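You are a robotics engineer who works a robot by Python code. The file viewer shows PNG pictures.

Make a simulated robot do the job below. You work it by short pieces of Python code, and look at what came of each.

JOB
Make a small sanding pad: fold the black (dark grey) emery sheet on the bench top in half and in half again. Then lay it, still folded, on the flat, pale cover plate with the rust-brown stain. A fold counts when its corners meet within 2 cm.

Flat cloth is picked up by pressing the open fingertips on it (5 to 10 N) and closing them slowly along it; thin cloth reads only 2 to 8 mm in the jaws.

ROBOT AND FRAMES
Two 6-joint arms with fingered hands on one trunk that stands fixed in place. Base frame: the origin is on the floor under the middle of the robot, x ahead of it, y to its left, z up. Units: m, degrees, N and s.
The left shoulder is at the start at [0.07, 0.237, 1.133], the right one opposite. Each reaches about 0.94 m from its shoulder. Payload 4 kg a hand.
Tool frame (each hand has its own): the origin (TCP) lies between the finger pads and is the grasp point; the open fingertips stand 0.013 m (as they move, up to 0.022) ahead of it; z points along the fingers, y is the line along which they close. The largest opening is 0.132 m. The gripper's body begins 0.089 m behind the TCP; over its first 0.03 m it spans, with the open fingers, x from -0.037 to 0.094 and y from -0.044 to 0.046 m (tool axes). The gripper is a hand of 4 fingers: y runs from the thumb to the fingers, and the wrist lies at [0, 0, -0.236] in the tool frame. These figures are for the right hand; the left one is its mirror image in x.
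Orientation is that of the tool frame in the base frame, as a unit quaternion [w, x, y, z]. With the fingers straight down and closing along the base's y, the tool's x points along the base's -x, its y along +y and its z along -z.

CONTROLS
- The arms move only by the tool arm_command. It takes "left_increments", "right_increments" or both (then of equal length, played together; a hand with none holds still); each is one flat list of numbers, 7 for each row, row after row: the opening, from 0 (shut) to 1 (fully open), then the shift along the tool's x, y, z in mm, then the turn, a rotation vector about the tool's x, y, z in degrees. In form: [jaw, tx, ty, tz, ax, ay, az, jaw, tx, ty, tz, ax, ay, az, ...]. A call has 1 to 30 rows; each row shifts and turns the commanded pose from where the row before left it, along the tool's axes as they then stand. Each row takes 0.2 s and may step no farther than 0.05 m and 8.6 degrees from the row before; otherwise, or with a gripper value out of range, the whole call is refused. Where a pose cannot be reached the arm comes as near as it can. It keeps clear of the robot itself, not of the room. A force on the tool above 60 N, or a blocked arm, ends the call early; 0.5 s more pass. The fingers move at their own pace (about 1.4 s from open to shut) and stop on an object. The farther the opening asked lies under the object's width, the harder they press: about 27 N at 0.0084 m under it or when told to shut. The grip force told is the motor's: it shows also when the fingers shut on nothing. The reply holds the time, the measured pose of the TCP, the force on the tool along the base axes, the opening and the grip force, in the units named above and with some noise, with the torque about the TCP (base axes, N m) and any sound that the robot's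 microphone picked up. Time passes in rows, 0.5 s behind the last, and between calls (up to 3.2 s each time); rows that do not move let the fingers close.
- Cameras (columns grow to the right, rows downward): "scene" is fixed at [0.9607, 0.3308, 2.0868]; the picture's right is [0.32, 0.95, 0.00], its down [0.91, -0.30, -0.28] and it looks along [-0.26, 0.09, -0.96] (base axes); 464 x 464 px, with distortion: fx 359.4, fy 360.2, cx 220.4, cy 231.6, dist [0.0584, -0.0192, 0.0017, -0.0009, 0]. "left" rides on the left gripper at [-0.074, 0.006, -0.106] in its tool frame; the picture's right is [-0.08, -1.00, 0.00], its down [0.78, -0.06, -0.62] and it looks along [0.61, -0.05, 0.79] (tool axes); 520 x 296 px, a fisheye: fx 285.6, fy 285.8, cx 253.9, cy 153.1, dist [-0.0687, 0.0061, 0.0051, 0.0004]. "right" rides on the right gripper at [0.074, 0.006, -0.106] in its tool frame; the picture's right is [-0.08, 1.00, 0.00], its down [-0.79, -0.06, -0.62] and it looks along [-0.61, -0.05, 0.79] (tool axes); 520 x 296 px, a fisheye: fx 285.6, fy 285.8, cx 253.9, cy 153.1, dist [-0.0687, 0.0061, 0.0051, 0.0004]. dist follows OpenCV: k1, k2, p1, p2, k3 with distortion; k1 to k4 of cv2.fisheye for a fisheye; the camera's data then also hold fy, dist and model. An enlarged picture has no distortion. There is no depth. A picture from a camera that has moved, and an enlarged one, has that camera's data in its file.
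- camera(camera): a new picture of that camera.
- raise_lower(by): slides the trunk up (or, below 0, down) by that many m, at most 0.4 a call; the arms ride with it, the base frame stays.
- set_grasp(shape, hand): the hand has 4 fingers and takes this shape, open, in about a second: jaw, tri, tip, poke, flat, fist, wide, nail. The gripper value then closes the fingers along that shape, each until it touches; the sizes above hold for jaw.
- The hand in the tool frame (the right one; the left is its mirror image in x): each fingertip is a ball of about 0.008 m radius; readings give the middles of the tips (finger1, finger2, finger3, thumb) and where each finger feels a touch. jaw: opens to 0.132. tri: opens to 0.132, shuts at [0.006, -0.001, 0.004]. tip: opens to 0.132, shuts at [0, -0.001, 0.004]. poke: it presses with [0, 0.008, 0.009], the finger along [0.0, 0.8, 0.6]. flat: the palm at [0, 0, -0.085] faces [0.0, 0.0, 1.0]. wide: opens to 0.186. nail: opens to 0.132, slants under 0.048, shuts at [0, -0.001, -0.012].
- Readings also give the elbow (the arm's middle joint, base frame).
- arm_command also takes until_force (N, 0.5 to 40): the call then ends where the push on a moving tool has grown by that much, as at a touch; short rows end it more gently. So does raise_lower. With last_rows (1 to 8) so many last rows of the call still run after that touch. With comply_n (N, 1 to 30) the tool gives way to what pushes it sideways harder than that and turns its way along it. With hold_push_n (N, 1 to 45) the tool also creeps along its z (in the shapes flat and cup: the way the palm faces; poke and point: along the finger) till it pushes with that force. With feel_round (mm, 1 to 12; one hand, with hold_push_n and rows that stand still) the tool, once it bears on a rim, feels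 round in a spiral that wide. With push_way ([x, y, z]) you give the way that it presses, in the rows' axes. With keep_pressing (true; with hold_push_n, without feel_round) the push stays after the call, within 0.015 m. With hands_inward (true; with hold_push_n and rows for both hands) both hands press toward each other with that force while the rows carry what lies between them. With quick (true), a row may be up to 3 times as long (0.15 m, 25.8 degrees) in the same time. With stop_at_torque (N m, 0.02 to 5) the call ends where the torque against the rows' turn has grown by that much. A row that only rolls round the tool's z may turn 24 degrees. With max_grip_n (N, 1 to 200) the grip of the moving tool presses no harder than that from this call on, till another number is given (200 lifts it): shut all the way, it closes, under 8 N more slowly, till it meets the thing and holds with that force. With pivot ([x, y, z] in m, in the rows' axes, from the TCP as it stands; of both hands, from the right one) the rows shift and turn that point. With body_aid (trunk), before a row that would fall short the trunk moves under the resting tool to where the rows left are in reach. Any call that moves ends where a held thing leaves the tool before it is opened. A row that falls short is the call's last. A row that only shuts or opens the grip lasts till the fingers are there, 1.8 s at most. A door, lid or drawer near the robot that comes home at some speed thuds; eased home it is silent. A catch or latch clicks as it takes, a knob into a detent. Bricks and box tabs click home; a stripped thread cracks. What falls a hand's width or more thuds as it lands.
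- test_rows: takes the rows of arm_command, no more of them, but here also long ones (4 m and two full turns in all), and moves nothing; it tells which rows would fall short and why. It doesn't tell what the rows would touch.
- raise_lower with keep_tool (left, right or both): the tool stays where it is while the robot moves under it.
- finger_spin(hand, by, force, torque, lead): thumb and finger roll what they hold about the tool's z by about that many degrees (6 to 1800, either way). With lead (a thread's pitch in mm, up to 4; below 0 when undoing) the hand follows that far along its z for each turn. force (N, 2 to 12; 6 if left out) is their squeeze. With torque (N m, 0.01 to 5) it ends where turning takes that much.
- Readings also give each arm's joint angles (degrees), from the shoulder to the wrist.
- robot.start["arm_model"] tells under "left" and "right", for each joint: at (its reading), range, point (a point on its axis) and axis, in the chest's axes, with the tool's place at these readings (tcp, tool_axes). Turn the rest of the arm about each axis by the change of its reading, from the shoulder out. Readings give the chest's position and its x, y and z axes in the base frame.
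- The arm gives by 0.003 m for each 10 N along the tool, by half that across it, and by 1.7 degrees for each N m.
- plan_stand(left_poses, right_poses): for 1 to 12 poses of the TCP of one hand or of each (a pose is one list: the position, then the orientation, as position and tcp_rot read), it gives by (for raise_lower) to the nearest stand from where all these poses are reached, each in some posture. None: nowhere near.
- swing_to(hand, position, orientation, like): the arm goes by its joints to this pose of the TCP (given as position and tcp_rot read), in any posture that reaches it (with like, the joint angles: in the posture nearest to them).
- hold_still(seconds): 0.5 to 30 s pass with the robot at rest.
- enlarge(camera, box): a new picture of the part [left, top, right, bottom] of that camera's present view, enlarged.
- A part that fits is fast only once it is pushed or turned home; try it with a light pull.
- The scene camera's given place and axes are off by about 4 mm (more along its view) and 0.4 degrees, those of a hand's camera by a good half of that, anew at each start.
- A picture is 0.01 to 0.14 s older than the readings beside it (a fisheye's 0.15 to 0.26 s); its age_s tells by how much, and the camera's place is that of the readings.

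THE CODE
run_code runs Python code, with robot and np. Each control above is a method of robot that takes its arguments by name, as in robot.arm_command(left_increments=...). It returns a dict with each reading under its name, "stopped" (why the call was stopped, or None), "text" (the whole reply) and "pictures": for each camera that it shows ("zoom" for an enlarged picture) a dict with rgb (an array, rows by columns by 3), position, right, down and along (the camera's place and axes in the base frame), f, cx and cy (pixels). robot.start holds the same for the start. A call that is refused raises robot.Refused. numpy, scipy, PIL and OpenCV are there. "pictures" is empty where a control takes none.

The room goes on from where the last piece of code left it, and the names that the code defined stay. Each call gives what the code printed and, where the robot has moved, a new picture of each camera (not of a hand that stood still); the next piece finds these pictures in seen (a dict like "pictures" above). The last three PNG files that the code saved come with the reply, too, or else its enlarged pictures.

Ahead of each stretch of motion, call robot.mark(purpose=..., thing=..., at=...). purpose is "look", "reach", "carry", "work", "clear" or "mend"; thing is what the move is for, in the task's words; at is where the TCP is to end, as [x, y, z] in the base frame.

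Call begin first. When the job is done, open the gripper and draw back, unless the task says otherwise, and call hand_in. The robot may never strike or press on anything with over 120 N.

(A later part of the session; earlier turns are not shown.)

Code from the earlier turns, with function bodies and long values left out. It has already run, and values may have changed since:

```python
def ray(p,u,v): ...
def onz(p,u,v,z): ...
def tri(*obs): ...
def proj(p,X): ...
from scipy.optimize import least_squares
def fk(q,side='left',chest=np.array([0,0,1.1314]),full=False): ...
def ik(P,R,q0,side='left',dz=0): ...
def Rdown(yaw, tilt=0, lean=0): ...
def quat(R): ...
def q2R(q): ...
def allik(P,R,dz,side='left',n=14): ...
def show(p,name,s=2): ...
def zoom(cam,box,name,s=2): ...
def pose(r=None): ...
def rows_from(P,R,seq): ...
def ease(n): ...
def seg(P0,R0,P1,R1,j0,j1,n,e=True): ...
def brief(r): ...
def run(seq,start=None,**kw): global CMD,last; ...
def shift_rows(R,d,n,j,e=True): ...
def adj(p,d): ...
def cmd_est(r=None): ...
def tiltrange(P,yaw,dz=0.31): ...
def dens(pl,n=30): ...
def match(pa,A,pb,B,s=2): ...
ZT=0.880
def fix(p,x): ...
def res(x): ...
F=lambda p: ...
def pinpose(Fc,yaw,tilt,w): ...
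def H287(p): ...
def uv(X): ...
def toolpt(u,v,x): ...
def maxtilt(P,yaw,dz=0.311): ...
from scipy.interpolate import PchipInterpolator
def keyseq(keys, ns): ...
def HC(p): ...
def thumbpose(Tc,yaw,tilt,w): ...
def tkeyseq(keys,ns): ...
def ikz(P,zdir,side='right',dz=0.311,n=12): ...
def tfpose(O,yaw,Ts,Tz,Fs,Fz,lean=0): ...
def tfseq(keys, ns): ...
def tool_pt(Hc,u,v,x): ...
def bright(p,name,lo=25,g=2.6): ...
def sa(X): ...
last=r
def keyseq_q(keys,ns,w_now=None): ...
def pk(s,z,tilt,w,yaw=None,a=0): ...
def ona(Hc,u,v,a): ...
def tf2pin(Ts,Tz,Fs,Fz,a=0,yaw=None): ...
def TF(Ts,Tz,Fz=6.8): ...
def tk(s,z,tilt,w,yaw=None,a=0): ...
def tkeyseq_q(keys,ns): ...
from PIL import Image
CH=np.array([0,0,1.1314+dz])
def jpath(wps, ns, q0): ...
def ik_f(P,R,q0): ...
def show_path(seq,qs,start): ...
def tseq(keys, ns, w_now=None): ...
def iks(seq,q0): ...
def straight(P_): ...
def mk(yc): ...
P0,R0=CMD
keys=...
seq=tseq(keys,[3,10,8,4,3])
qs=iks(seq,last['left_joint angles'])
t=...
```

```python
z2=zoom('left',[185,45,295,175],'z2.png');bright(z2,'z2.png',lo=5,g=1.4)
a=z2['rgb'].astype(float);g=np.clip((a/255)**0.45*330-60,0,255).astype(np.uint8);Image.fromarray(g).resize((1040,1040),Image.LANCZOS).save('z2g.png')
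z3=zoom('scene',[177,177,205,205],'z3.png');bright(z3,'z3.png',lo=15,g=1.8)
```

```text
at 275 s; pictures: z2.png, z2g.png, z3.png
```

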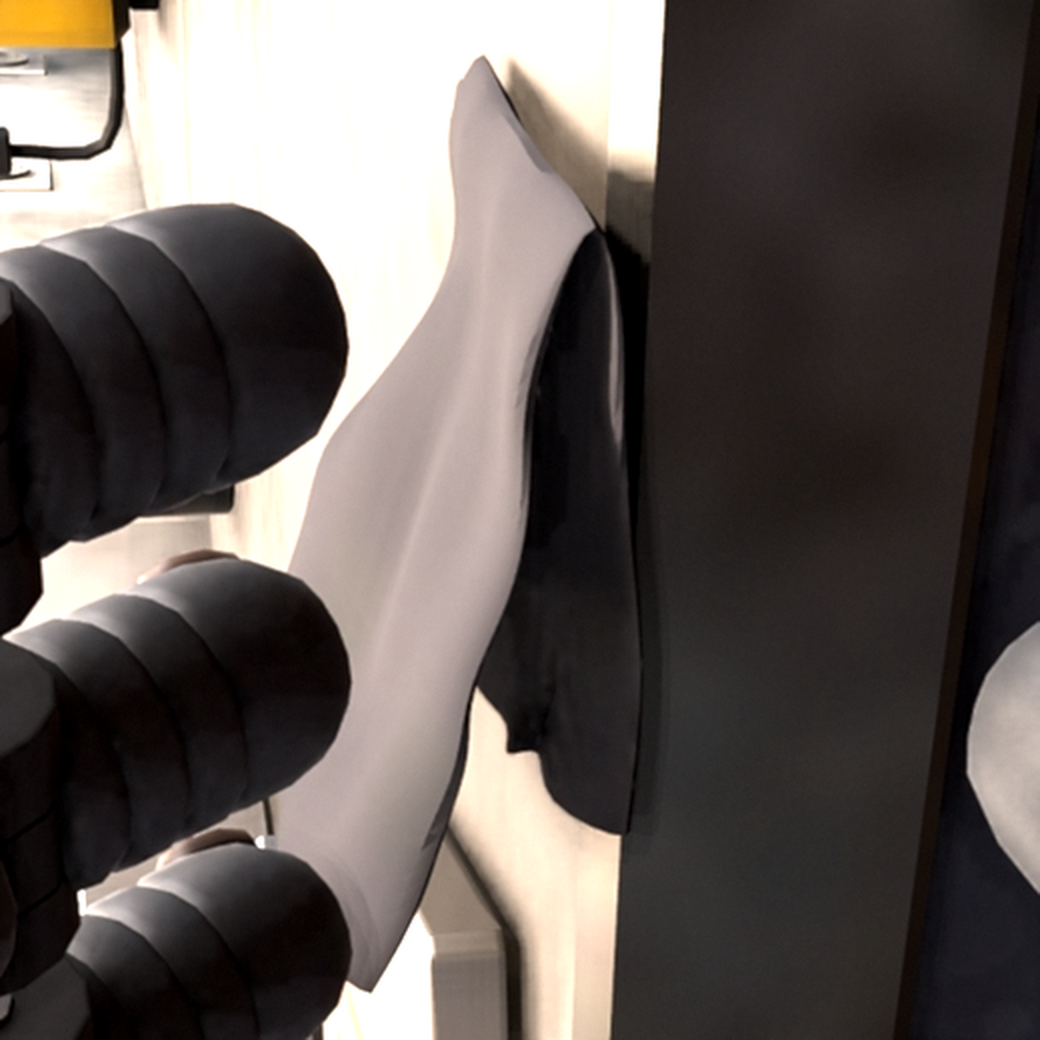

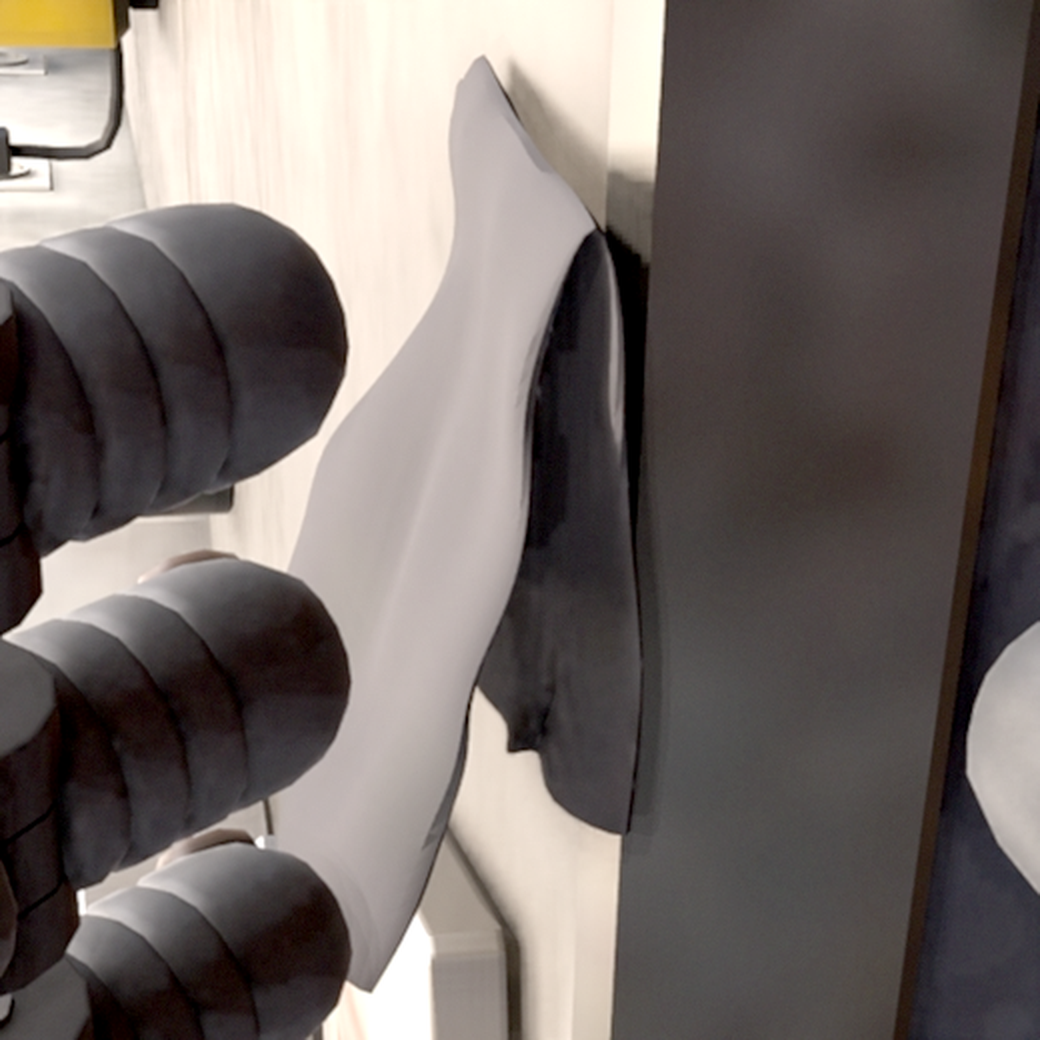

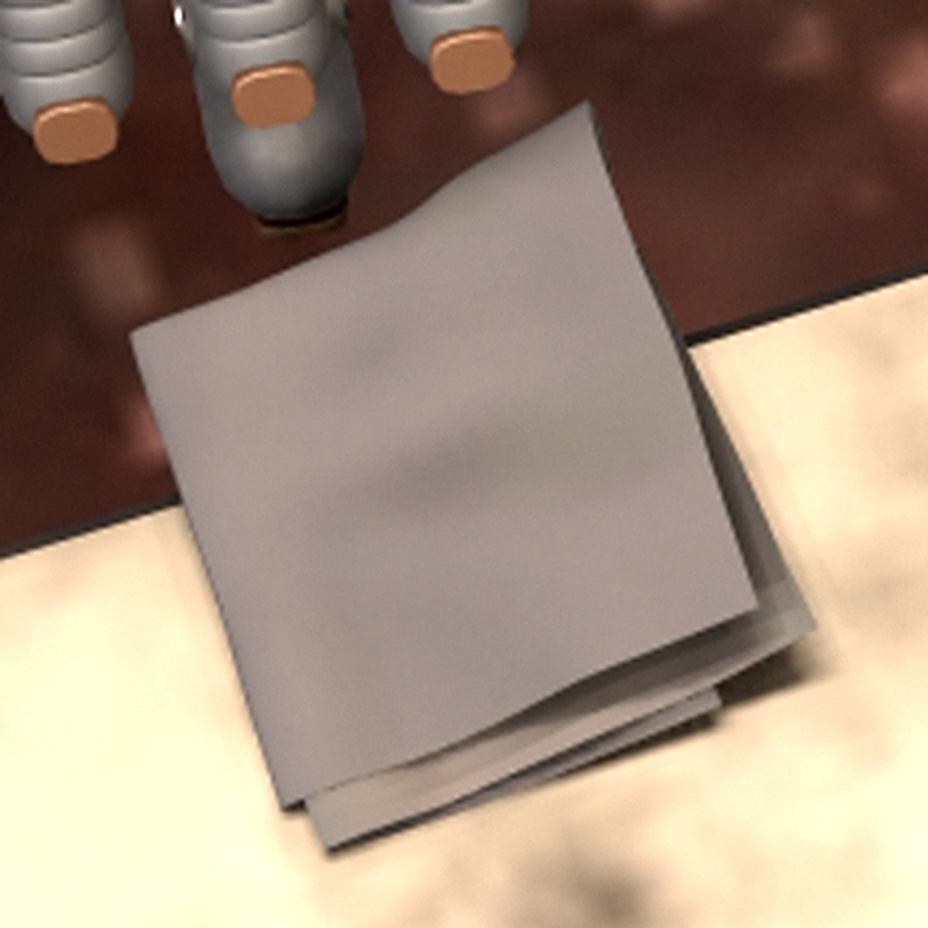

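```python
H=HC(z2);S=adj(z3,[-.008,.004,0])
def T(n,h,s_):
    X,e=tri((H,h[0]/2,h[1]/2),(S,s_[0]/2,s_[1]/2));print(n,X,'z mm',round((X[2]-ZT)*1000,1),e);return X
A=T('fold corner (both spines)',(598,230),(132,336))
B=T('flap end, spine 1',(372,992),(590,101))
C=T('spine2 outer end',(484,56),(280,806))
D=T('flap outer corner?',(335,432),(757,606))
E=T('plate B top',(432,950),(  (685/928*50+170-177)/28*928,(275/928*50+175-177)/28*928))
def onx(p,u,v,x):
    o,d=ray(p,u/2,v/2);return (o+d*(x-o[0])/d[0]).round(4)
print('base end spine1',[onx(H,628,833,x) for x in (0.406,0.41,0.414)])
print('base notch',[onx(H,510,752,x) for x in (0.42,0.43,0.44)])
print('edge top',[onz(H,u/2,v/2,ZT).round(4) for u,v in [(608,100),(577,900)]],'face top',[onx(H,u,v,0.43) for u,v in [(661,100),(618,900)]],'face bottom',onx(H,965,560,0.43))
def proj(p,X):
    d=np.array(X)-p['position'];return (round(2*(p['cx']+p['f']*(d@p['right'])/(d@p['along']))),round(2*(p['cy']+p['f']*(d@p['down'])/(d@p['along']))))
for n,s_ in [('flap outer',(757,606)),('flap inner',(817,629)),('base inner',(722,706))]:
    print(n,[(z,onz(S,s_[0]/2,s_[1]/2,ZT+z/1000).round(4).tolist(),proj(H,onz(S,s_[0]/2,s_[1]/2,ZT+z/1000))) for z in (3,10,15,20)])
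print(H['position'])
```

```text
fold corner (both spines) [0.4167 0.3634 0.8862] z mm 6.2 [0.0019, 0.0019]
flap end, spine 1 [0.4119 0.4214 0.9024] z mm 22.4 [0.002, 0.002]
spine2 outer end [0.4773 0.363  0.8842] z mm 4.2 [0.002, 0.002]
flap outer corner? [0.4812 0.4112 0.8996] z mm 19.6 [0.0086, 0.0086]
plate B top [0.4613 0.4527 0.8908] z mm 10.8 [0.0002, 0.0002]
base end spine1 [array([0.406 , 0.4072, 0.8843]), array([0.41  , 0.4095, 0.8833]), array([0.414 , 0.4119, 0.8822])]
base notch [array([0.42  , 0.4073, 0.8908]), array([0.43  , 0.4127, 0.8889]), array([0.44 , 0.418, 0.887])]
edge top [array([0.4435, 0.3621, 0.88  ]), array([0.4405, 0.4348, 0.88  ])] face top [array([0.43  , 0.3593, 0.8791]), array([0.43  , 0.4284, 0.8787])] face bottom [0.43   0.3966 0.85  ]
flap outer [(3, [0.4711, 0.4206, 0.883], (496, 632)), (10, [0.4739, 0.4201, 0.89], (425, 619)), (15, [0.4759, 0.4197, 0.895], (375, 610)), (20, [0.4779, 0.4193, 0.9], (324, 601))]
flap inner [(3, [0.4761, 0.4263, 0.883], (487, 661)), (10, [0.4788, 0.4258, 0.89], (418, 649)), (15, [0.4808, 0.4254, 0.895], (369, 640)), (20, [0.4828, 0.425, 0.9], (321, 631))]
base inner [(3, [0.4817, 0.413, 0.883], (481, 525)), (10, [0.4844, 0.4125, 0.89], (412, 513)), (15, [0.4864, 0.4122, 0.895], (362, 505)), (20, [0.4883, 0.4119, 0.9], (313, 497))]
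[0.2728 0.328  0.9187]
at 275 s; pictures: none, as the robot has not moved
```

```python
P,R=pose()
tips=[P+R@np.array(t) for t in last['left_fingertips']]
for t,s_ in zip(tips[:3],[(76,132),(274,95),(472,62)]):
    print('tip',t.round(4),'nail seen',onz(S,s_[0]/2,s_[1]/2,t[2]+0.007).round(4))
print('thumb',tips[3].round(4),onz(S,285/2,140/2,tips[3][2]).round(4))
for n,s_,z in [('fold corner',(132,336),5),('spine outer',(280,806),4),('spine inner',(328,851),3),('base inner',(722,706),4),('flap inner',(817,629),12),('flap outer',(757,606),21),('flap sp1',(590,101),21),('edge',(176,506),0),('edge',(690,348),0)]:
    print(n,onz(S,s_[0]/2,s_[1]/2,ZT+z/1000).round(4))
print('flap spine-1 profile (y,z mm)')
for h in [(598,230),(560,290),(535,370),(526,450),(520,540),(500,620),(475,690),(465,770),(430,880),(372,992)]:
    X=onx(H,h[0],h[1],0.4135);print(h,round(X[1]*1000,1),round((X[2]-ZT)*1000,1))
print('outer layer open edge')
for h in [(484,56),(458,90),(450,160),(452,250),(425,315),(380,380),(335,432),(310,500),(290,570)]:
    X=onx(H,h[0],h[1],0.477);print(h,round(X[1]*1000,1),round((X[2]-ZT)*1000,1))
```

```text
tip [0.3921 0.3626 0.9112] nail seen [0.4054 0.362  0.9182]
tip [0.3957 0.3848 0.9112] nail seen [0.4082 0.3847 0.9182]
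tip [0.3987 0.4069 0.9109] nail seen [0.4113 0.4074 0.9179]
thumb [0.383  0.3861 0.8558] [0.3851 0.3869 0.8558]
fold corner [0.4167 0.3616 0.885 ]
spine outer [0.4777 0.3609 0.884 ]
spine inner [0.4843 0.3646 0.883 ]
base inner [0.4821 0.4129 0.884 ]
flap inner [0.4796 0.4256 0.892 ]
flap outer [0.4783 0.4193 0.901 ]
flap sp1 [0.4125 0.4199 0.901 ]
edge [0.4366 0.3604 0.88  ]
edge [0.4366 0.4231 0.88  ]
flap spine-1 profile (y,z mm)
(598, 230) 364.4 7.1
(560, 290) 368.5 9.5
(535, 370) 374.0 11.1
(526, 450) 379.8 11.5
(520, 540) 386.5 11.8
(500, 620) 392.7 13.1
(475, 690) 398.4 14.8
(465, 770) 405.1 15.5
(430, 880) 414.7 18.1
(372, 992) 424.9 22.7
outer layer open edge
(484, 56) 365.0 4.3
(458, 90) 368.0 6.7
(450, 160) 374.3 7.4
(452, 250) 382.8 7.1
(425, 315) 389.1 9.7
(380, 380) 395.5 14.1
(335, 432) 400.8 18.7
(310, 500) 407.8 21.3
(290, 570) 415.4 23.5
at 275 s; pictures: none, as the robot has not moved
```

```python
P0,R0=CMD
Fup=[0.449,0.4015,ZT+0.046];Fdn=[0.449,0.4015,ZT+0.0123]
Pu=pinpose(Fup,360.5,10,0.015)[0];Pd=pinpose(Fdn,360.5,10,0.015)[0]
keys=[[*P0,263,-78,0.04],[0.385,0.387,0.896,259.3,-66,0.04],[0.388,0.387,0.917,259.3,-42,0.03],[0.415,0.387,0.945,305,-12,0.015],[*Pu,360.5,10,0.015],[*Pd,360.5,10,0.015]]
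seq=tseq(keys,[3,4,8,10,5])
qs=iks(seq,last['left_joint angles']);show_path(seq,qs,CMD)
t=robot.test_rows(left_increments=rows_from(P0,R0,seq))['text'].split('\n')[0];print(t)
```

```text
[-37.  28.  90.   9.  24.  16.] P [0.387 0.387 0.888] T [0.384 0.387 0.858] Flow [0.396 0.363 0.914] w 40 step 2 2.3
[-39.  31.  95.   7.  17.  19.] P [0.386 0.387 0.892] T [0.38  0.388 0.862] Flow [0.395 0.362 0.917] w 40 step 4 5.0
[-41.  35.  99.   6.  10.  22.] P [0.385 0.387 0.896] T [0.377 0.389 0.867] Flow [0.396 0.361 0.92 ] w 40 step 4 5.3
[-42.  38. 104.  -1.   1.  32.] P [0.385 0.387 0.901] T [0.374 0.389 0.873] Flow [0.399 0.361 0.922] w 40 step 5 5.5
[-43.  42. 109.  16.  -9.  20.] P [0.386 0.387 0.906] T [0.373 0.389 0.881] Flow [0.401 0.361 0.924] w 36 step 6 6.5
[-42.  46. 113.  19. -19.  21.] P [0.387 0.387 0.912] T [0.373 0.39  0.891] Flow [0.402 0.361 0.926] w 30 step 6 6.5
[-41.  48. 115.  23. -27.  20.] P [0.388 0.387 0.917] T [0.372 0.39  0.897] Flow [0.404 0.361 0.929] w 30 step 5 5.5
[-39.  49. 117.  26. -35.  21.] P [0.39  0.387 0.921] T [0.372 0.39  0.903] Flow [0.407 0.361 0.931] w 30 step 5 4.8
[-36.  48. 119.  26. -45.  23.] P [0.392 0.387 0.926] T [0.376 0.389 0.911] Flow [0.41  0.362 0.933] w 25 step 5 5.7
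[-32.  45. 121.  25. -55.  26.] P [0.396 0.387 0.931] T [0.378 0.387 0.916] Flow [0.416 0.364 0.936] w 25 step 6 6.8
[-27.  42. 121.  24. -65.  30.] P [0.399 0.387 0.935] T [0.383 0.385 0.923] Flow [0.42  0.366 0.938] w 20 step 6 7.7
[-23.  38. 121.  23. -74.  34.] P [0.403 0.387 0.939] T [0.386 0.383 0.928] Flow [0.427 0.369 0.941] w 20 step 6 8.3
[-18.  35. 120.  22. -82.  38.] P [0.407 0.387 0.942] T [0.393 0.381 0.933] Flow [0.431 0.372 0.942] w 15 step 5 8.3
[-15.  32. 118.  22. -88.  43.] P [0.411 0.387 0.944] T [0.397 0.379 0.936] Flow [0.437 0.375 0.943] w 15 step 4 7.9
[-11.  31. 116.  22. -93.  47.] P [0.415 0.387 0.945] T [0.402 0.378 0.937] Flow [0.441 0.377 0.943] w 15 step 4 6.9
[ -9.  30. 114.  23. -96.  52.] P [0.419 0.387 0.945] T [0.406 0.376 0.938] Flow [0.446 0.38  0.942] w 15 step 4 6.8
[ -6.  30. 111.  25. -99.  58.] P [0.423 0.387 0.944] T [0.412 0.374 0.939] Flow [0.451 0.383 0.941] w 15 step 4 7.5
[  -3.   30.  108.   28. -101.   64.] P [0.427 0.387 0.944] T [0.418 0.373 0.939] Flow [0.455 0.387 0.94 ] w 15 step 5 7.9
[  -2.   30.  106.   31. -102.   71.] P [0.432 0.387 0.943] T [0.424 0.372 0.939] Flow [0.459 0.39  0.938] w 15 step 5 7.9
[  -0.   31.  103.   34. -102.   77.] P [0.436 0.387 0.942] T [0.43  0.37  0.939] Flow [0.463 0.393 0.936] w 15 step 5 7.6
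[   1.   32.  101.   38. -101.   83.] P [0.44  0.387 0.941] T [0.436 0.37  0.938] Flow [0.466 0.396 0.934] w 15 step 4 7.0
[   1.   33.  100.   40. -100.   89.] P [0.444 0.387 0.939] T [0.441 0.369 0.937] Flow [0.469 0.399 0.932] w 15 step 4 6.1
[  1.  33.  99.  43. -98.  93.] P [0.447 0.387 0.938] T [0.446 0.369 0.936] Flow [0.471 0.4   0.93 ] w 15 step 3 4.7
[  1.  34.  98.  44. -97.  95.] P [0.448 0.387 0.936] T [0.448 0.369 0.935] Flow [0.472 0.401 0.928] w 15 step 3 3.1
[  1.  34.  98.  44. -97.  96.] P [0.449 0.387 0.934] T [0.449 0.369 0.933] Flow [0.472 0.402 0.926] w 15 step 2 1.1
[  1.  33.  97.  44. -96.  96.] P [0.449 0.387 0.929] T [0.449 0.369 0.928] Flow [0.472 0.402 0.921] w 15 step 5 0.0
[  1.  33.  96.  43. -95.  95.] P [0.449 0.387 0.92 ] T [0.449 0.369 0.919] Flow [0.472 0.402 0.913] w 15 step 9 0.0
[  1.  32.  95.  42. -94.  94.] P [0.449 0.387 0.911] T [0.449 0.369 0.91 ] Flow [0.472 0.402 0.903] w 15 step 9 0.0
[  1.  31.  94.  41. -94.  93.] P [0.449 0.387 0.903] T [0.449 0.369 0.902] Flow [0.472 0.402 0.895] w 15 step 8 0.0
[  1.  31.  93.  41. -93.  93.] P [0.449 0.387 0.9  ] T [0.449 0.369 0.899] Flow [0.472 0.402 0.892] w 15 step 3 0.0
every row is in reach
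at 275 s; pictures: scene
```

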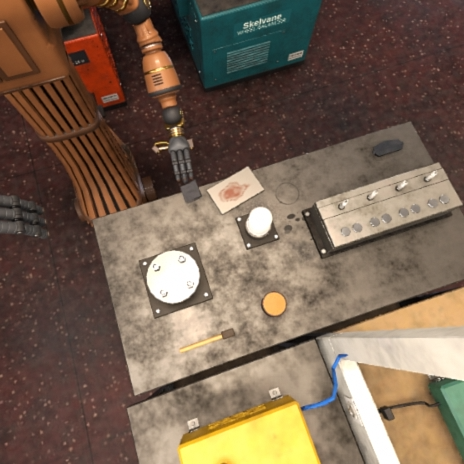

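```python
robot.mark(purpose='mend',thing='second fold of the emery sheet',at=[float(x) for x in Pd])
r=run(seq,start=CMD)
z2=zoom('left',[140,10,340,200],'z2.png');bright(z2,'z2.png',lo=15,g=2.0)
z3=zoom('scene',[170,175,220,225],'z3.png');bright(z3,'z3.png',lo=15,g=1.8)
P,R=pose()
for t in last['left_fingertips']: print((P+R@np.array(t)).round(4))
```

```text
t 281.8 stop None P [0.4457, 0.3878, 0.897] q [-0.005, -0.004, 0.996, -0.086] F [0.0, 0.0, 1.2] open 0.0151 grip 0.0
  tips [[-0.023, 0.0144, 0.0043], [0.0005, 0.0145, 0.0051], [0.0235, 0.0153, 0.0051], [-0.0006, -0.0171, 0.0039]] joints [0.5, 31.2, 0.0, 93.4, 41.1, -93.6, 92.8]
  | left joints allow a turn about the tool's z of: [260.0, -80.0]
[0.4685 0.4014 0.8901]
[0.445  0.4012 0.8895]
[0.422  0.4018 0.8896]
[0.4464 0.3703 0.8961]
at 282 s; pictures: scene, left, z2.png, z3.png
```

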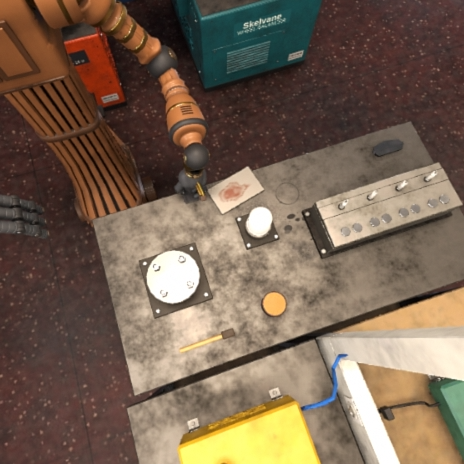

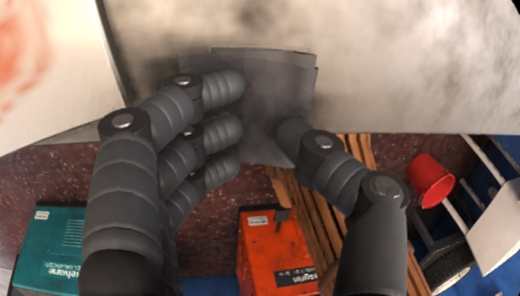

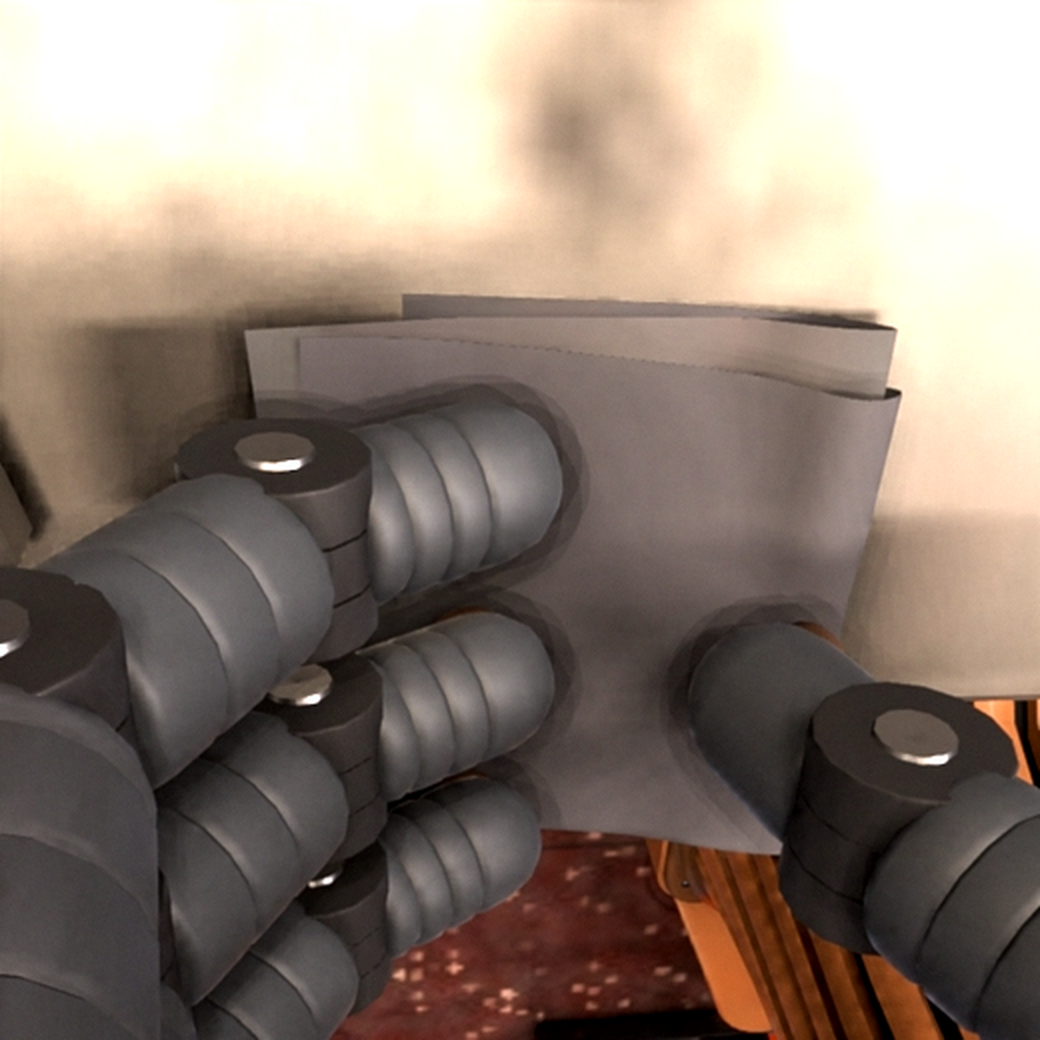

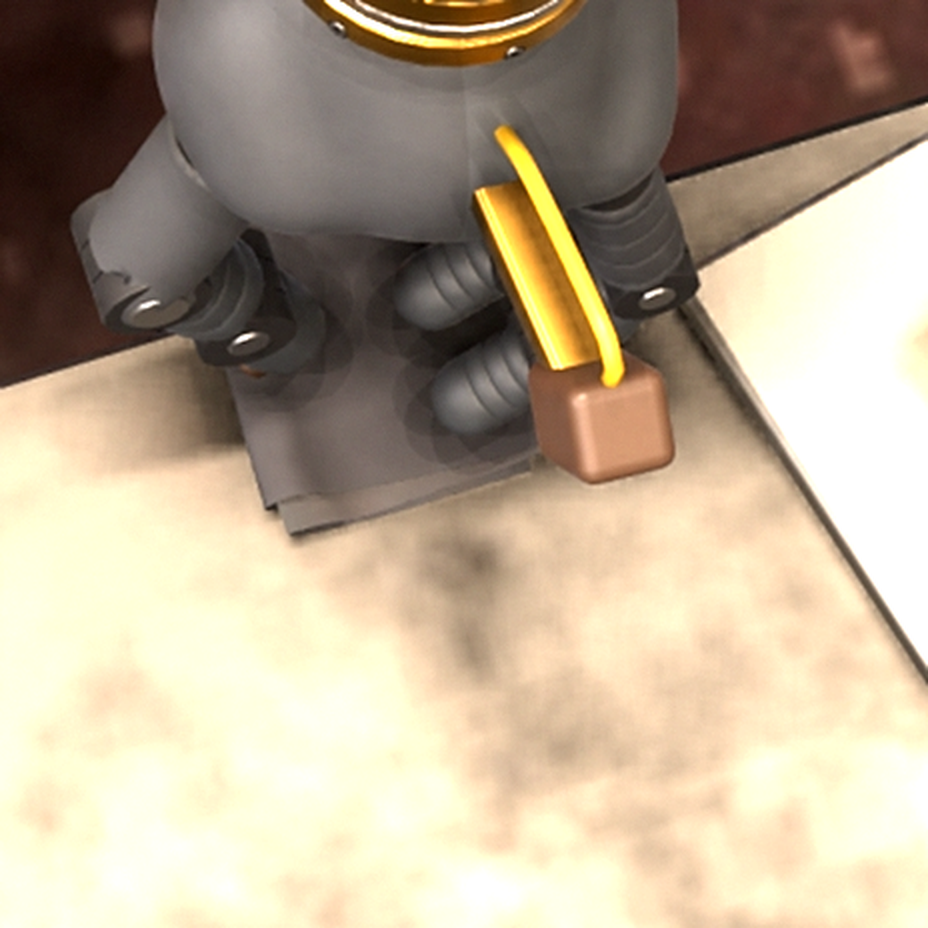

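```python
H=HC(z2)
for n,h,z in [('base inner',(403,294),2),('flap inner',(245,330),7),('flap outer',(299,338),7),('spine inner',(896,329),2),('spine outer',(902,391),3),('spine mid',(843,640),3),('f1',(488,478),10),('f2',(490,682),10),('f3',(483,843),10),('sp1',(545,828),3),('sp1',(775,856),5),('edge',(1000,697),0)]:
    print(n,onz(H,h[0]/2,h[1]/2,ZT+z/1000).round(4))
k0=[0.449,0.4015,ZT+0.0123,360.5,10,0.015]
k1=[0.4555,0.388,ZT+0.0125,270,9,0.015]
seq=keyseq_q([k0,k1],[16])
qs=iks(seq,last['left_joint angles']);show_path(seq,qs,CMD)
print(robot.test_rows(left_increments=rows_from(*CMD,seq))['text'].split('\n')[0])
```

```text
base inner [0.4818 0.4111 0.882 ]
flap inner [0.4799 0.4252 0.887 ]
flap outer [0.4793 0.4206 0.887 ]
spine inner [0.4799 0.362  0.882 ]
spine outer [0.474  0.3603 0.883 ]
spine mid [0.4437 0.3602 0.883 ]
f1 [0.4674 0.4037 0.89  ]
f2 [0.4438 0.4028 0.89  ]
f3 [0.4207 0.4029 0.89  ]
sp1 [0.4165 0.3943 0.883 ]
sp1 [0.4114 0.3634 0.885 ]
edge [0.4326 0.3353 0.88  ]
[  1.  31.  93.  41. -93.  92.] P [0.449 0.387 0.9  ] T [0.449 0.369 0.899] Flow [0.472 0.401 0.892] w 15 step 0 1.0
[  1.  31.  93.  41. -94.  89.] P [0.448 0.387 0.9  ] T [0.447 0.369 0.899] Flow [0.472 0.4   0.892] w 15 step 1 2.9
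[  2.  30.  93.  40. -95.  84.] P [0.448 0.386 0.9  ] T [0.445 0.368 0.899] Flow [0.472 0.397 0.892] w 15 step 1 4.5
[  2.  30.  92.  40. -96.  78.] P [0.447 0.385 0.9  ] T [0.442 0.368 0.899] Flow [0.472 0.394 0.892] w 15 step 1 5.8
[  3.  29.  92.  39. -98.  71.] P [0.445 0.385 0.9  ] T [0.439 0.368 0.899] Flow [0.472 0.39  0.892] w 15 step 1 6.8
[  3.  29.  91.  37. -99.  64.] P [0.444 0.384 0.9  ] T [0.436 0.369 0.899] Flow [0.471 0.386 0.892] w 15 step 1 7.6
[   4.   28.   91.   36. -101.   55.] P [0.443 0.384 0.9  ] T [0.432 0.37  0.899] Flow [0.47  0.382 0.892] w 15 step 1 8.2
[   5.   27.   91.   34. -102.   47.] P [0.442 0.384 0.9  ] T [0.429 0.372 0.899] Flow [0.469 0.379 0.892] w 15 step 1 8.4
[   5.   26.   91.   32. -103.   38.] P [0.441 0.385 0.9  ] T [0.427 0.374 0.899] Flow [0.467 0.375 0.892] w 15 step 1 8.4
[   5.   26.   91.   30. -104.   30.] P [0.441 0.385 0.9  ] T [0.425 0.377 0.899] Flow [0.464 0.372 0.892] w 15 step 1 8.2
[   6.   25.   91.   28. -105.   22.] P [0.44  0.386 0.9  ] T [0.424 0.38  0.899] Flow [0.462 0.37  0.892] w 15 step 1 7.6
[   6.   24.   91.   27. -105.   15.] P [0.44  0.387 0.9  ] T [0.423 0.382 0.899] Flow [0.46  0.368 0.892] w 15 step 1 6.8
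[   6.   24.   91.   25. -106.    9.] P [0.441 0.387 0.9  ] T [0.423 0.385 0.899] Flow [0.458 0.366 0.892] w 15 step 1 5.8
[   6.   24.   91.   24. -106.    4.] P [0.441 0.388 0.9  ] T [0.423 0.386 0.899] Flow [0.457 0.366 0.892] w 15 step 0 4.5
[   6.   23.   91.   24. -106.    1.] P [0.441 0.388 0.9  ] T [0.423 0.388 0.899] Flow [0.456 0.365 0.892] w 15 step 0 2.9
[   6.   23.   91.   23. -106.    0.] P [0.441 0.388 0.9  ] T [0.423 0.388 0.899] Flow [0.456 0.365 0.892] w 15 step 0 1.0
every row is in reach
at 282 s; pictures: scene
```

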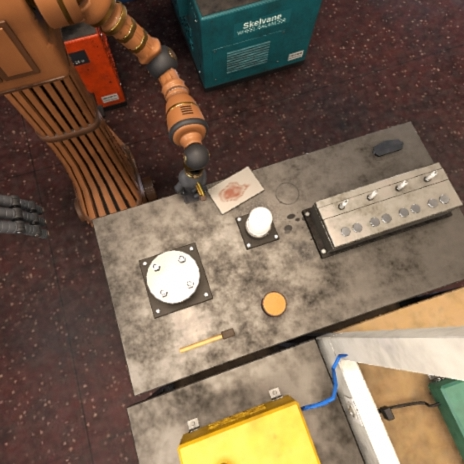

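```python
robot.mark(purpose='mend',thing='second fold of the emery sheet',at=[float(x) for x in seq[-1][0]])
r=run(seq,start=CMD)
z2=zoom('left',[140,10,340,200],'z2.png');bright(z2,'z2.png',lo=15,g=2.0)
z3=zoom('scene',[165,170,215,220],'z3.png');bright(z3,'z3.png',lo=15,g=1.8)
P,R=pose()
for t in last['left_fingertips']: print((P+R@np.array(t)).round(4))
```

```text
t 285.3 stop None P [0.4371, 0.3889, 0.8983] q [-0.058, 0.705, 0.705, -0.058] F [-0.2, -0.4, 1.7] open 0.0147 grip 0.0
  tips [[-0.023, 0.0144, 0.0043], [0.0005, 0.0145, 0.0051], [0.0224, 0.0159, 0.0061], [-0.0006, -0.0171, 0.0039]] joints [5.6, 23.4, 0.0, 91.4, 23.4, -106.3, 0.6]
  | left joints allow a turn about the tool's z of: [170.0, -170.0]
[0.4506 0.3659 0.8917]
[0.4506 0.3894 0.8909]
[0.4518 0.4113 0.8897]
[0.4196 0.3883 0.8972]
at 285 s; pictures: scene, left, z2.png, z3.png
```

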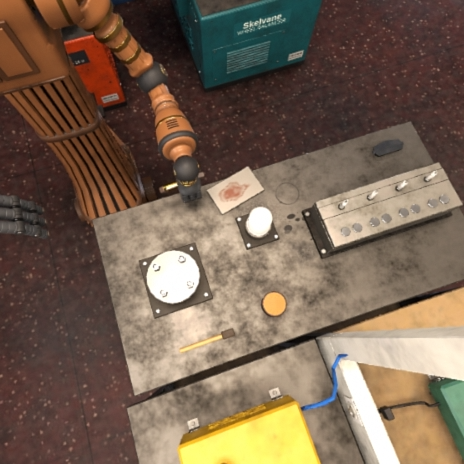

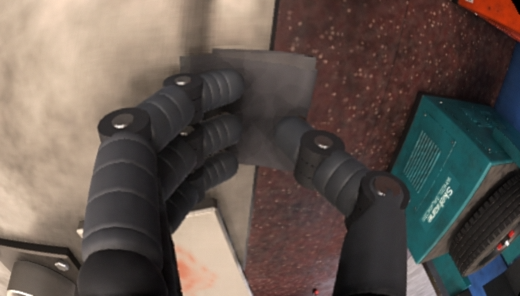

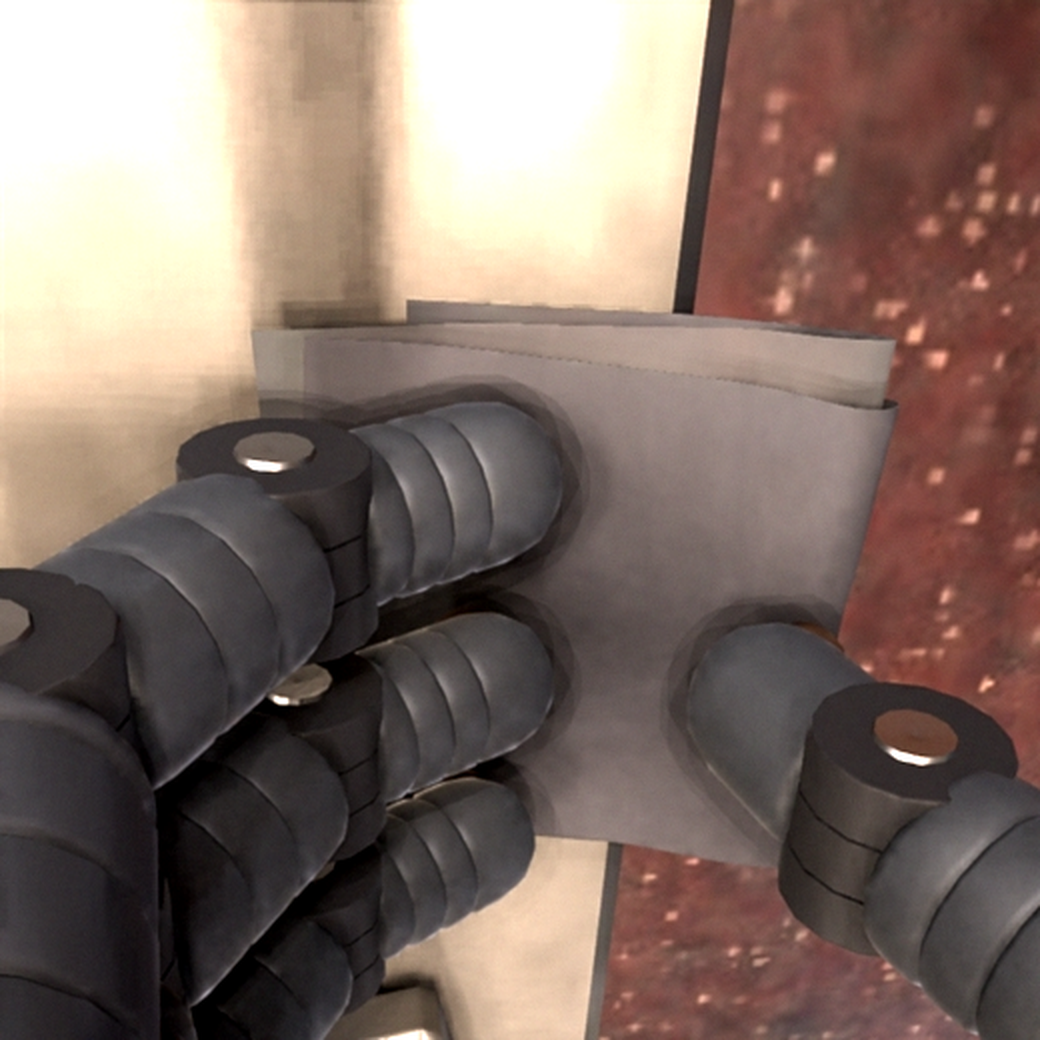

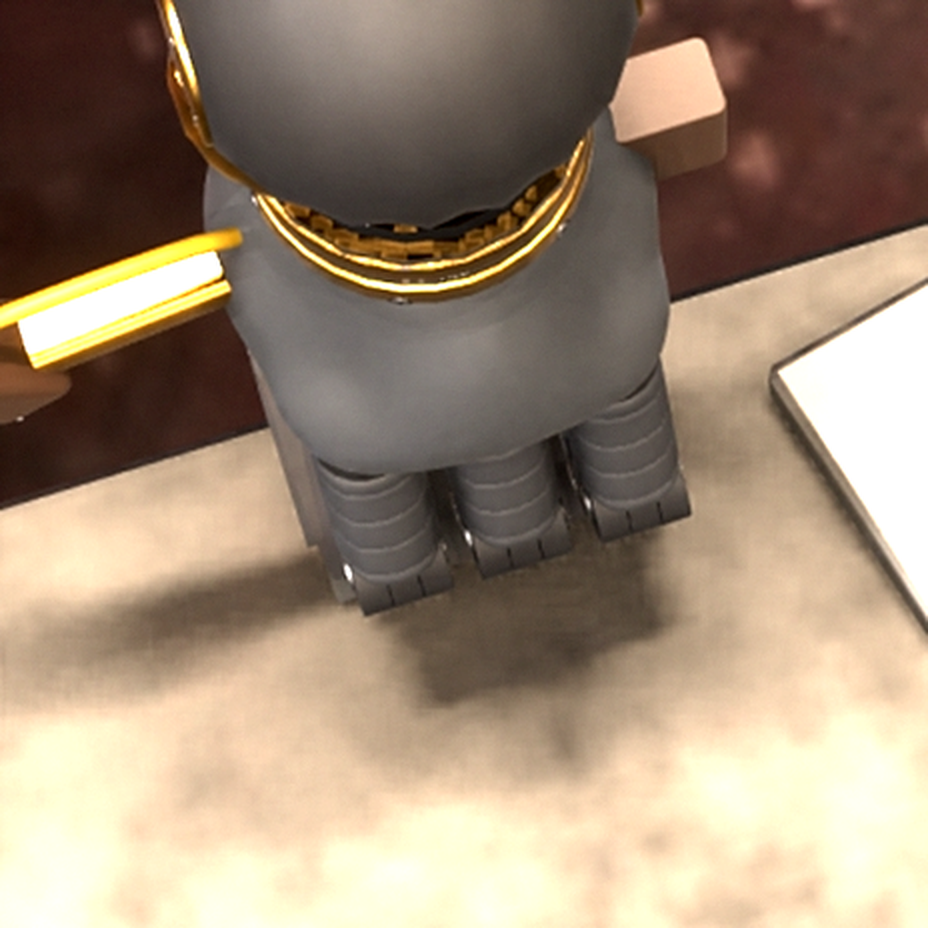

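```python
H=HC(z2)
for n,h,z in [('base inner',(408,300),2),('flap inner',(252,330),7),('flap outer',(305,338),7),('spine inner',(895,340),2),('spine outer',(899,402),3),('spine mid',(840,640),3),('f1',(488,478),10),('f2',(490,682),10),('f3',(477,843),10),('sp1',(545,836),3),('edge top',(674,310),0),('edge low',(694,310),-2),('edge top',(608,845),0),('edge low',(622,845),-2)]:
    print(n,onz(H,h[0]/2,h[1]/2,ZT+z/1000).round(4))
print(H['position'])
k0=[0.4555,0.388,ZT+0.0125,270,9,0.015]
k1=[0.4548,0.388,ZT+0.0105,270,3,0.015]
k2=[0.4505,0.388,ZT+0.0100,270,-22,0.015]
seq=keyseq_q([k0,k1,k2],[2,6])
qs=iks(seq,last['left_joint angles']);show_path(seq,qs,CMD)
print(robot.test_rows(left_increments=rows_from(*CMD,seq))['text'].split('\n')[0])
```

```text
base inner [0.4593 0.3522 0.882 ]
flap inner [0.4731 0.3536 0.887 ]
flap outer [0.4686 0.3542 0.887 ]
spine inner [0.4107 0.3548 0.882 ]
spine outer [0.4092 0.3608 0.883 ]
spine mid [0.4097 0.3895 0.883 ]
f1 [0.4523 0.3661 0.89  ]
f2 [0.4516 0.3894 0.89  ]
f3 [0.4526 0.4122 0.89  ]
sp1 [0.4433 0.4177 0.883 ]
edge top [0.4334 0.3531 0.88  ]
edge low [0.4309 0.3536 0.878 ]
edge top [0.4342 0.4224 0.88  ]
edge low [0.4318 0.4243 0.878 ]
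[0.4641 0.315  1.0015]
[   4.   24.   93.   24. -104.    1.] P [0.44  0.388 0.898] T [0.423 0.388 0.896] Flow [0.455 0.365 0.892] w 15 step 2 2.2
[   1.   25.   96.   26. -100.    2.] P [0.44  0.388 0.896] T [0.422 0.388 0.893] Flow [0.455 0.365 0.89 ] w 15 step 2 3.8
[ -2.  27.  99.  27. -95.   4.] P [0.439 0.388 0.895] T [0.421 0.388 0.891] Flow [0.454 0.365 0.89 ] w 15 step 2 4.2
[ -6.  28. 102.  28. -88.   6.] P [0.437 0.388 0.893] T [0.42  0.388 0.887] Flow [0.453 0.365 0.89 ] w 15 step 2 5.3
[-10.  30. 105.  28. -81.   8.] P [0.436 0.388 0.892] T [0.42  0.388 0.884] Flow [0.452 0.365 0.89 ] w 15 step 2 5.5
[-14.  32. 107.  28. -74.   9.] P [0.435 0.388 0.89 ] T [0.42  0.388 0.881] Flow [0.451 0.365 0.89 ] w 15 step 2 5.0
[-17.  32. 108.  27. -68.  10.] P [0.434 0.388 0.889] T [0.42  0.388 0.879] Flow [0.451 0.365 0.89 ] w 15 step 1 3.6
[-18.  33. 108.  27. -66.  11.] P [0.434 0.388 0.889] T [0.42  0.388 0.879] Flow [0.45  0.365 0.89 ] w 15 step 0 1.4
every row is in reach
at 285 s; pictures: scene
```

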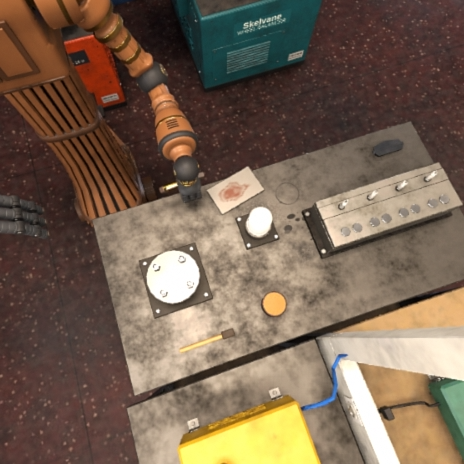

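```python
k0=[0.4555,0.388,ZT+0.0125,270,9,0.015]
k1=[0.4552,0.388,ZT+0.0112,270,6,0.021]
k2=[0.4508,0.388,ZT+0.0100,270,-20,0.021]
seq=keyseq_q([k0,k1,k2],[2,7])
print([round(s[2]*132,1) for s in seq])
robot.mark(purpose='mend',thing='second fold of the emery sheet',at=[float(x) for x in seq[-1][0]])
r=run(seq,start=CMD)
z2=zoom('left',[150,10,350,200],'z2.png');bright(z2,'z2.png',lo=15,g=2.0)
z3=zoom('scene',[170,170,215,215],'z3.png');bright(z3,'z3.png',lo=15,g=1.8)
P,R=pose()
for t in last['left_fingertips']: print((P+R@np.array(t)).round(4))
```

```text
[np.float64(21.0), np.float64(21.0), np.float64(21.0), np.float64(21.0), np.float64(21.0), np.float64(21.0), np.float64(21.0), np.float64(21.0), np.float64(21.0)]
t 287.6 stop None P [0.4287, 0.3876, 0.8884] q [0.119, 0.698, 0.696, 0.12] F [-0.8, 0.1, 4.2] open 0.0216 grip 0.1
  tips [[-0.0229, 0.0187, 0.0054], [-0.0005, 0.0179, 0.0051], [0.0225, 0.019, 0.006], [-0.0003, -0.0194, 0.002]] joints [-17.2, 32.7, 0.0, 108.5, 27.6, -69.4, 10.4]
  | left joints allow a turn about the tool's z of: [180.0, -160.0]
[0.4481 0.3646 0.8895]
[0.4473 0.3871 0.8896]
[0.4487 0.41   0.8891]
[0.4111 0.3874 0.8801]
at 288 s; pictures: scene, left, z2.png, z3.png
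```

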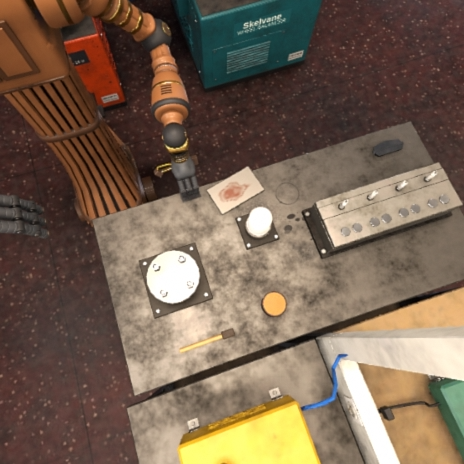

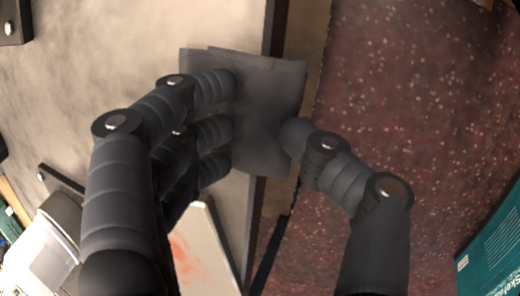

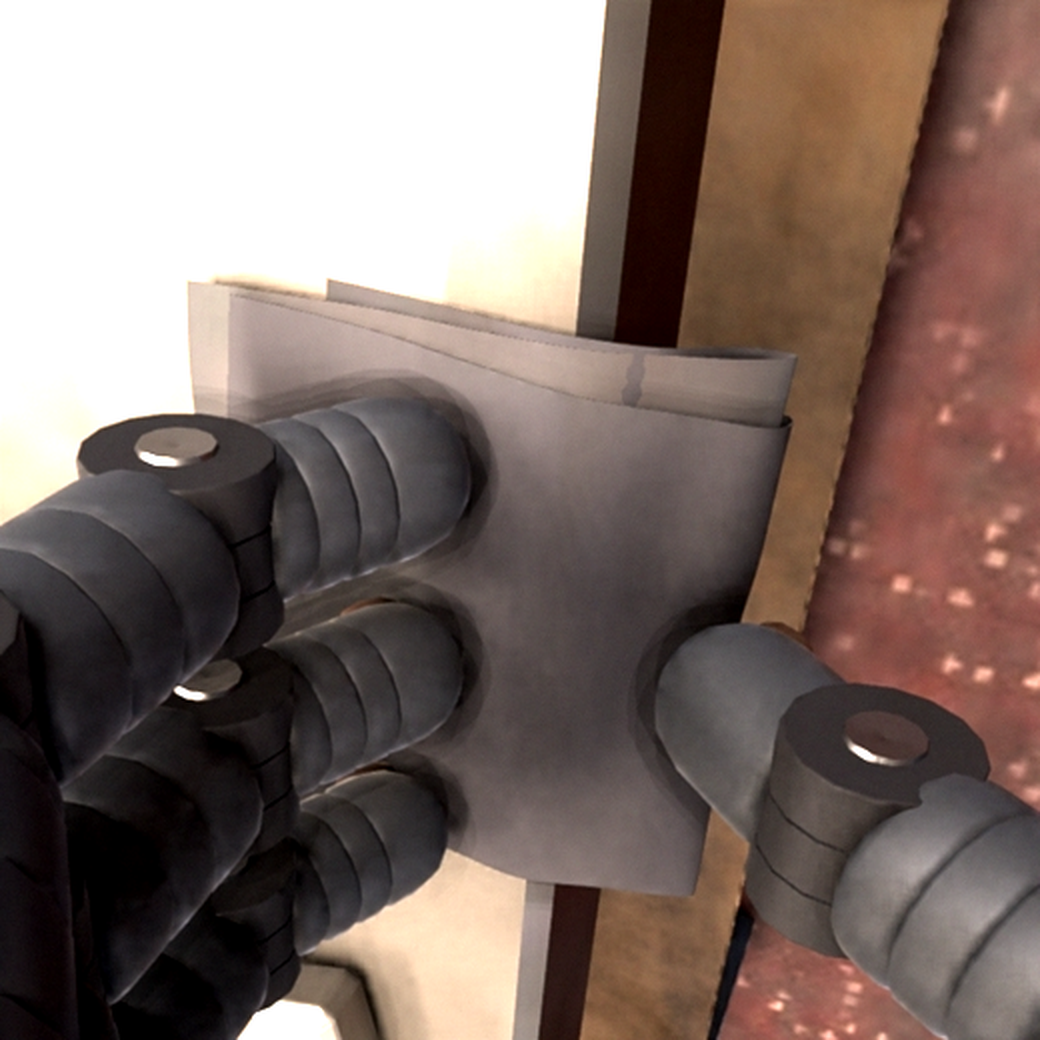

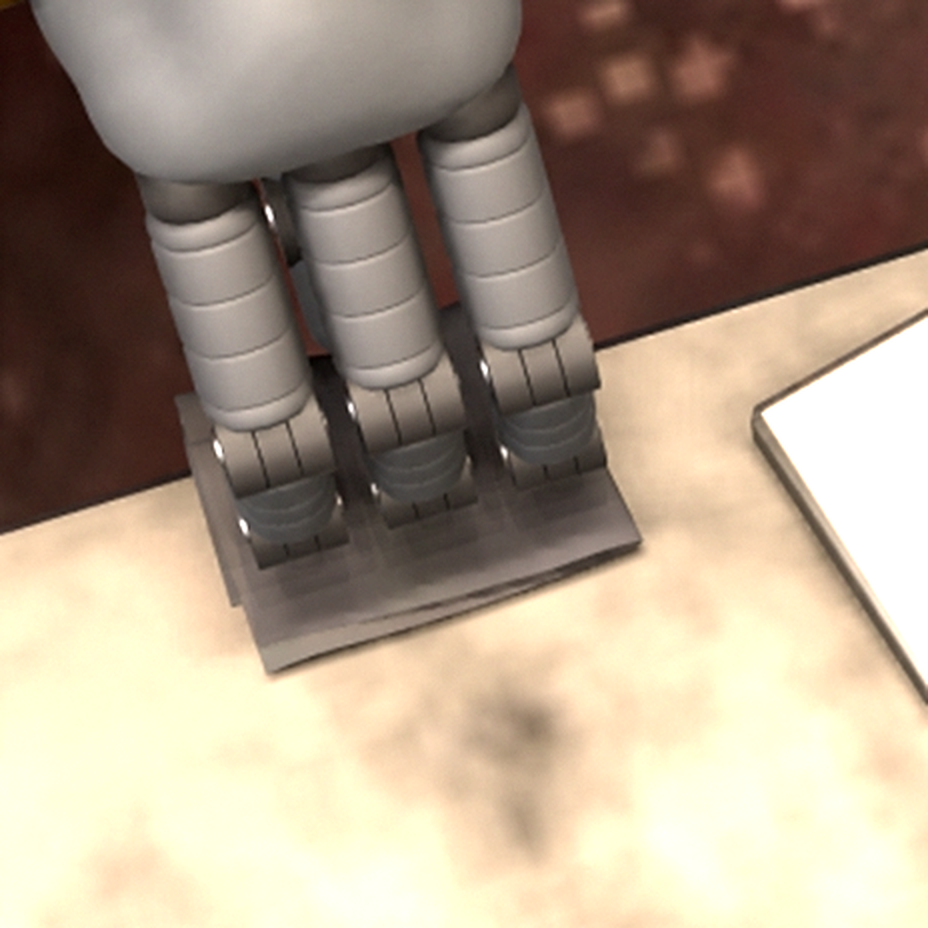

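```python
H=HC(z2)
def ony(p,u,v,y):
    o,d=ray(p,u/2,v/2);X=o+d*(y-o[1])/d[1];return (round(X[0]*1000,1),round((X[2]-ZT)*1000,1))
for n,h,z in [('base inner',(328,280),2),('flap inner',(188,282),5),('flap outer',(230,293),6),('edge top',(577,333),0),('edge low',(615,338),-2),('edge top',(527,882),0)]:
    print(n,onz(H,h[0]/2,h[1]/2,ZT+z/1000).round(4))
yb=onz(H,328/2,280/2,ZT+0.002)[1]
print('base inner edge',[ony(H,u,v,yb+dy) for (u,v),dy in [((328,280),0),((450,305),0.0005),((577,333),0.001),((640,346),0.0015),((720,350),0.002),((797,355),0.0026)]])
print('outer edge',[ony(H,u,v,yb+dy) for (u,v),dy in [((230,293),0.002),((400,340),0.004),((560,392),0.006),((640,407),0.007),((720,420),0.008),((790,425),0.0086)]])
print('spine1',[ony(H,u,v,yb+dy) for (u,v),dy in [((450,850),0.0655),((490,868),0.066),((530,882),0.067),((600,888),0.068),((695,895),0.070)]])
print(H['position'])
```

```text
base inner [0.4578 0.3513 0.882 ]
flap inner [0.4711 0.353  0.885 ]
flap outer [0.466  0.3529 0.886 ]
edge top [0.4335 0.3525 0.88  ]
edge low [0.4304 0.353  0.878 ]
edge top [0.4336 0.4208 0.88  ]
base inner edge [(np.float64(457.8), np.float64(2.0)), (np.float64(445.8), np.float64(1.0)), (np.float64(433.4), np.float64(0.4)), (np.float64(427.7), np.float64(-0.8)), (np.float64(421.1), np.float64(-5.3)), (np.float64(414.5), np.float64(-9.8))]
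outer edge [(np.float64(466.7), np.float64(4.8)), (np.float64(450.0), np.float64(2.7)), (np.float64(434.0), np.float64(2.3)), (np.float64(426.9), np.float64(-0.5)), (np.float64(419.8), np.float64(-3.9)), (np.float64(413.6), np.float64(-7.8))]
spine1 [(np.float64(443.0), np.float64(2.6)), (np.float64(437.5), np.float64(3.2)), (np.float64(432.4), np.float64(2.5)), (np.float64(424.4), np.float64(-1.1)), (np.float64(413.4), np.float64(-7.0))]
[0.4005 0.3146 0.9913]
at 288 s; pictures: none, as the robot has not moved
```

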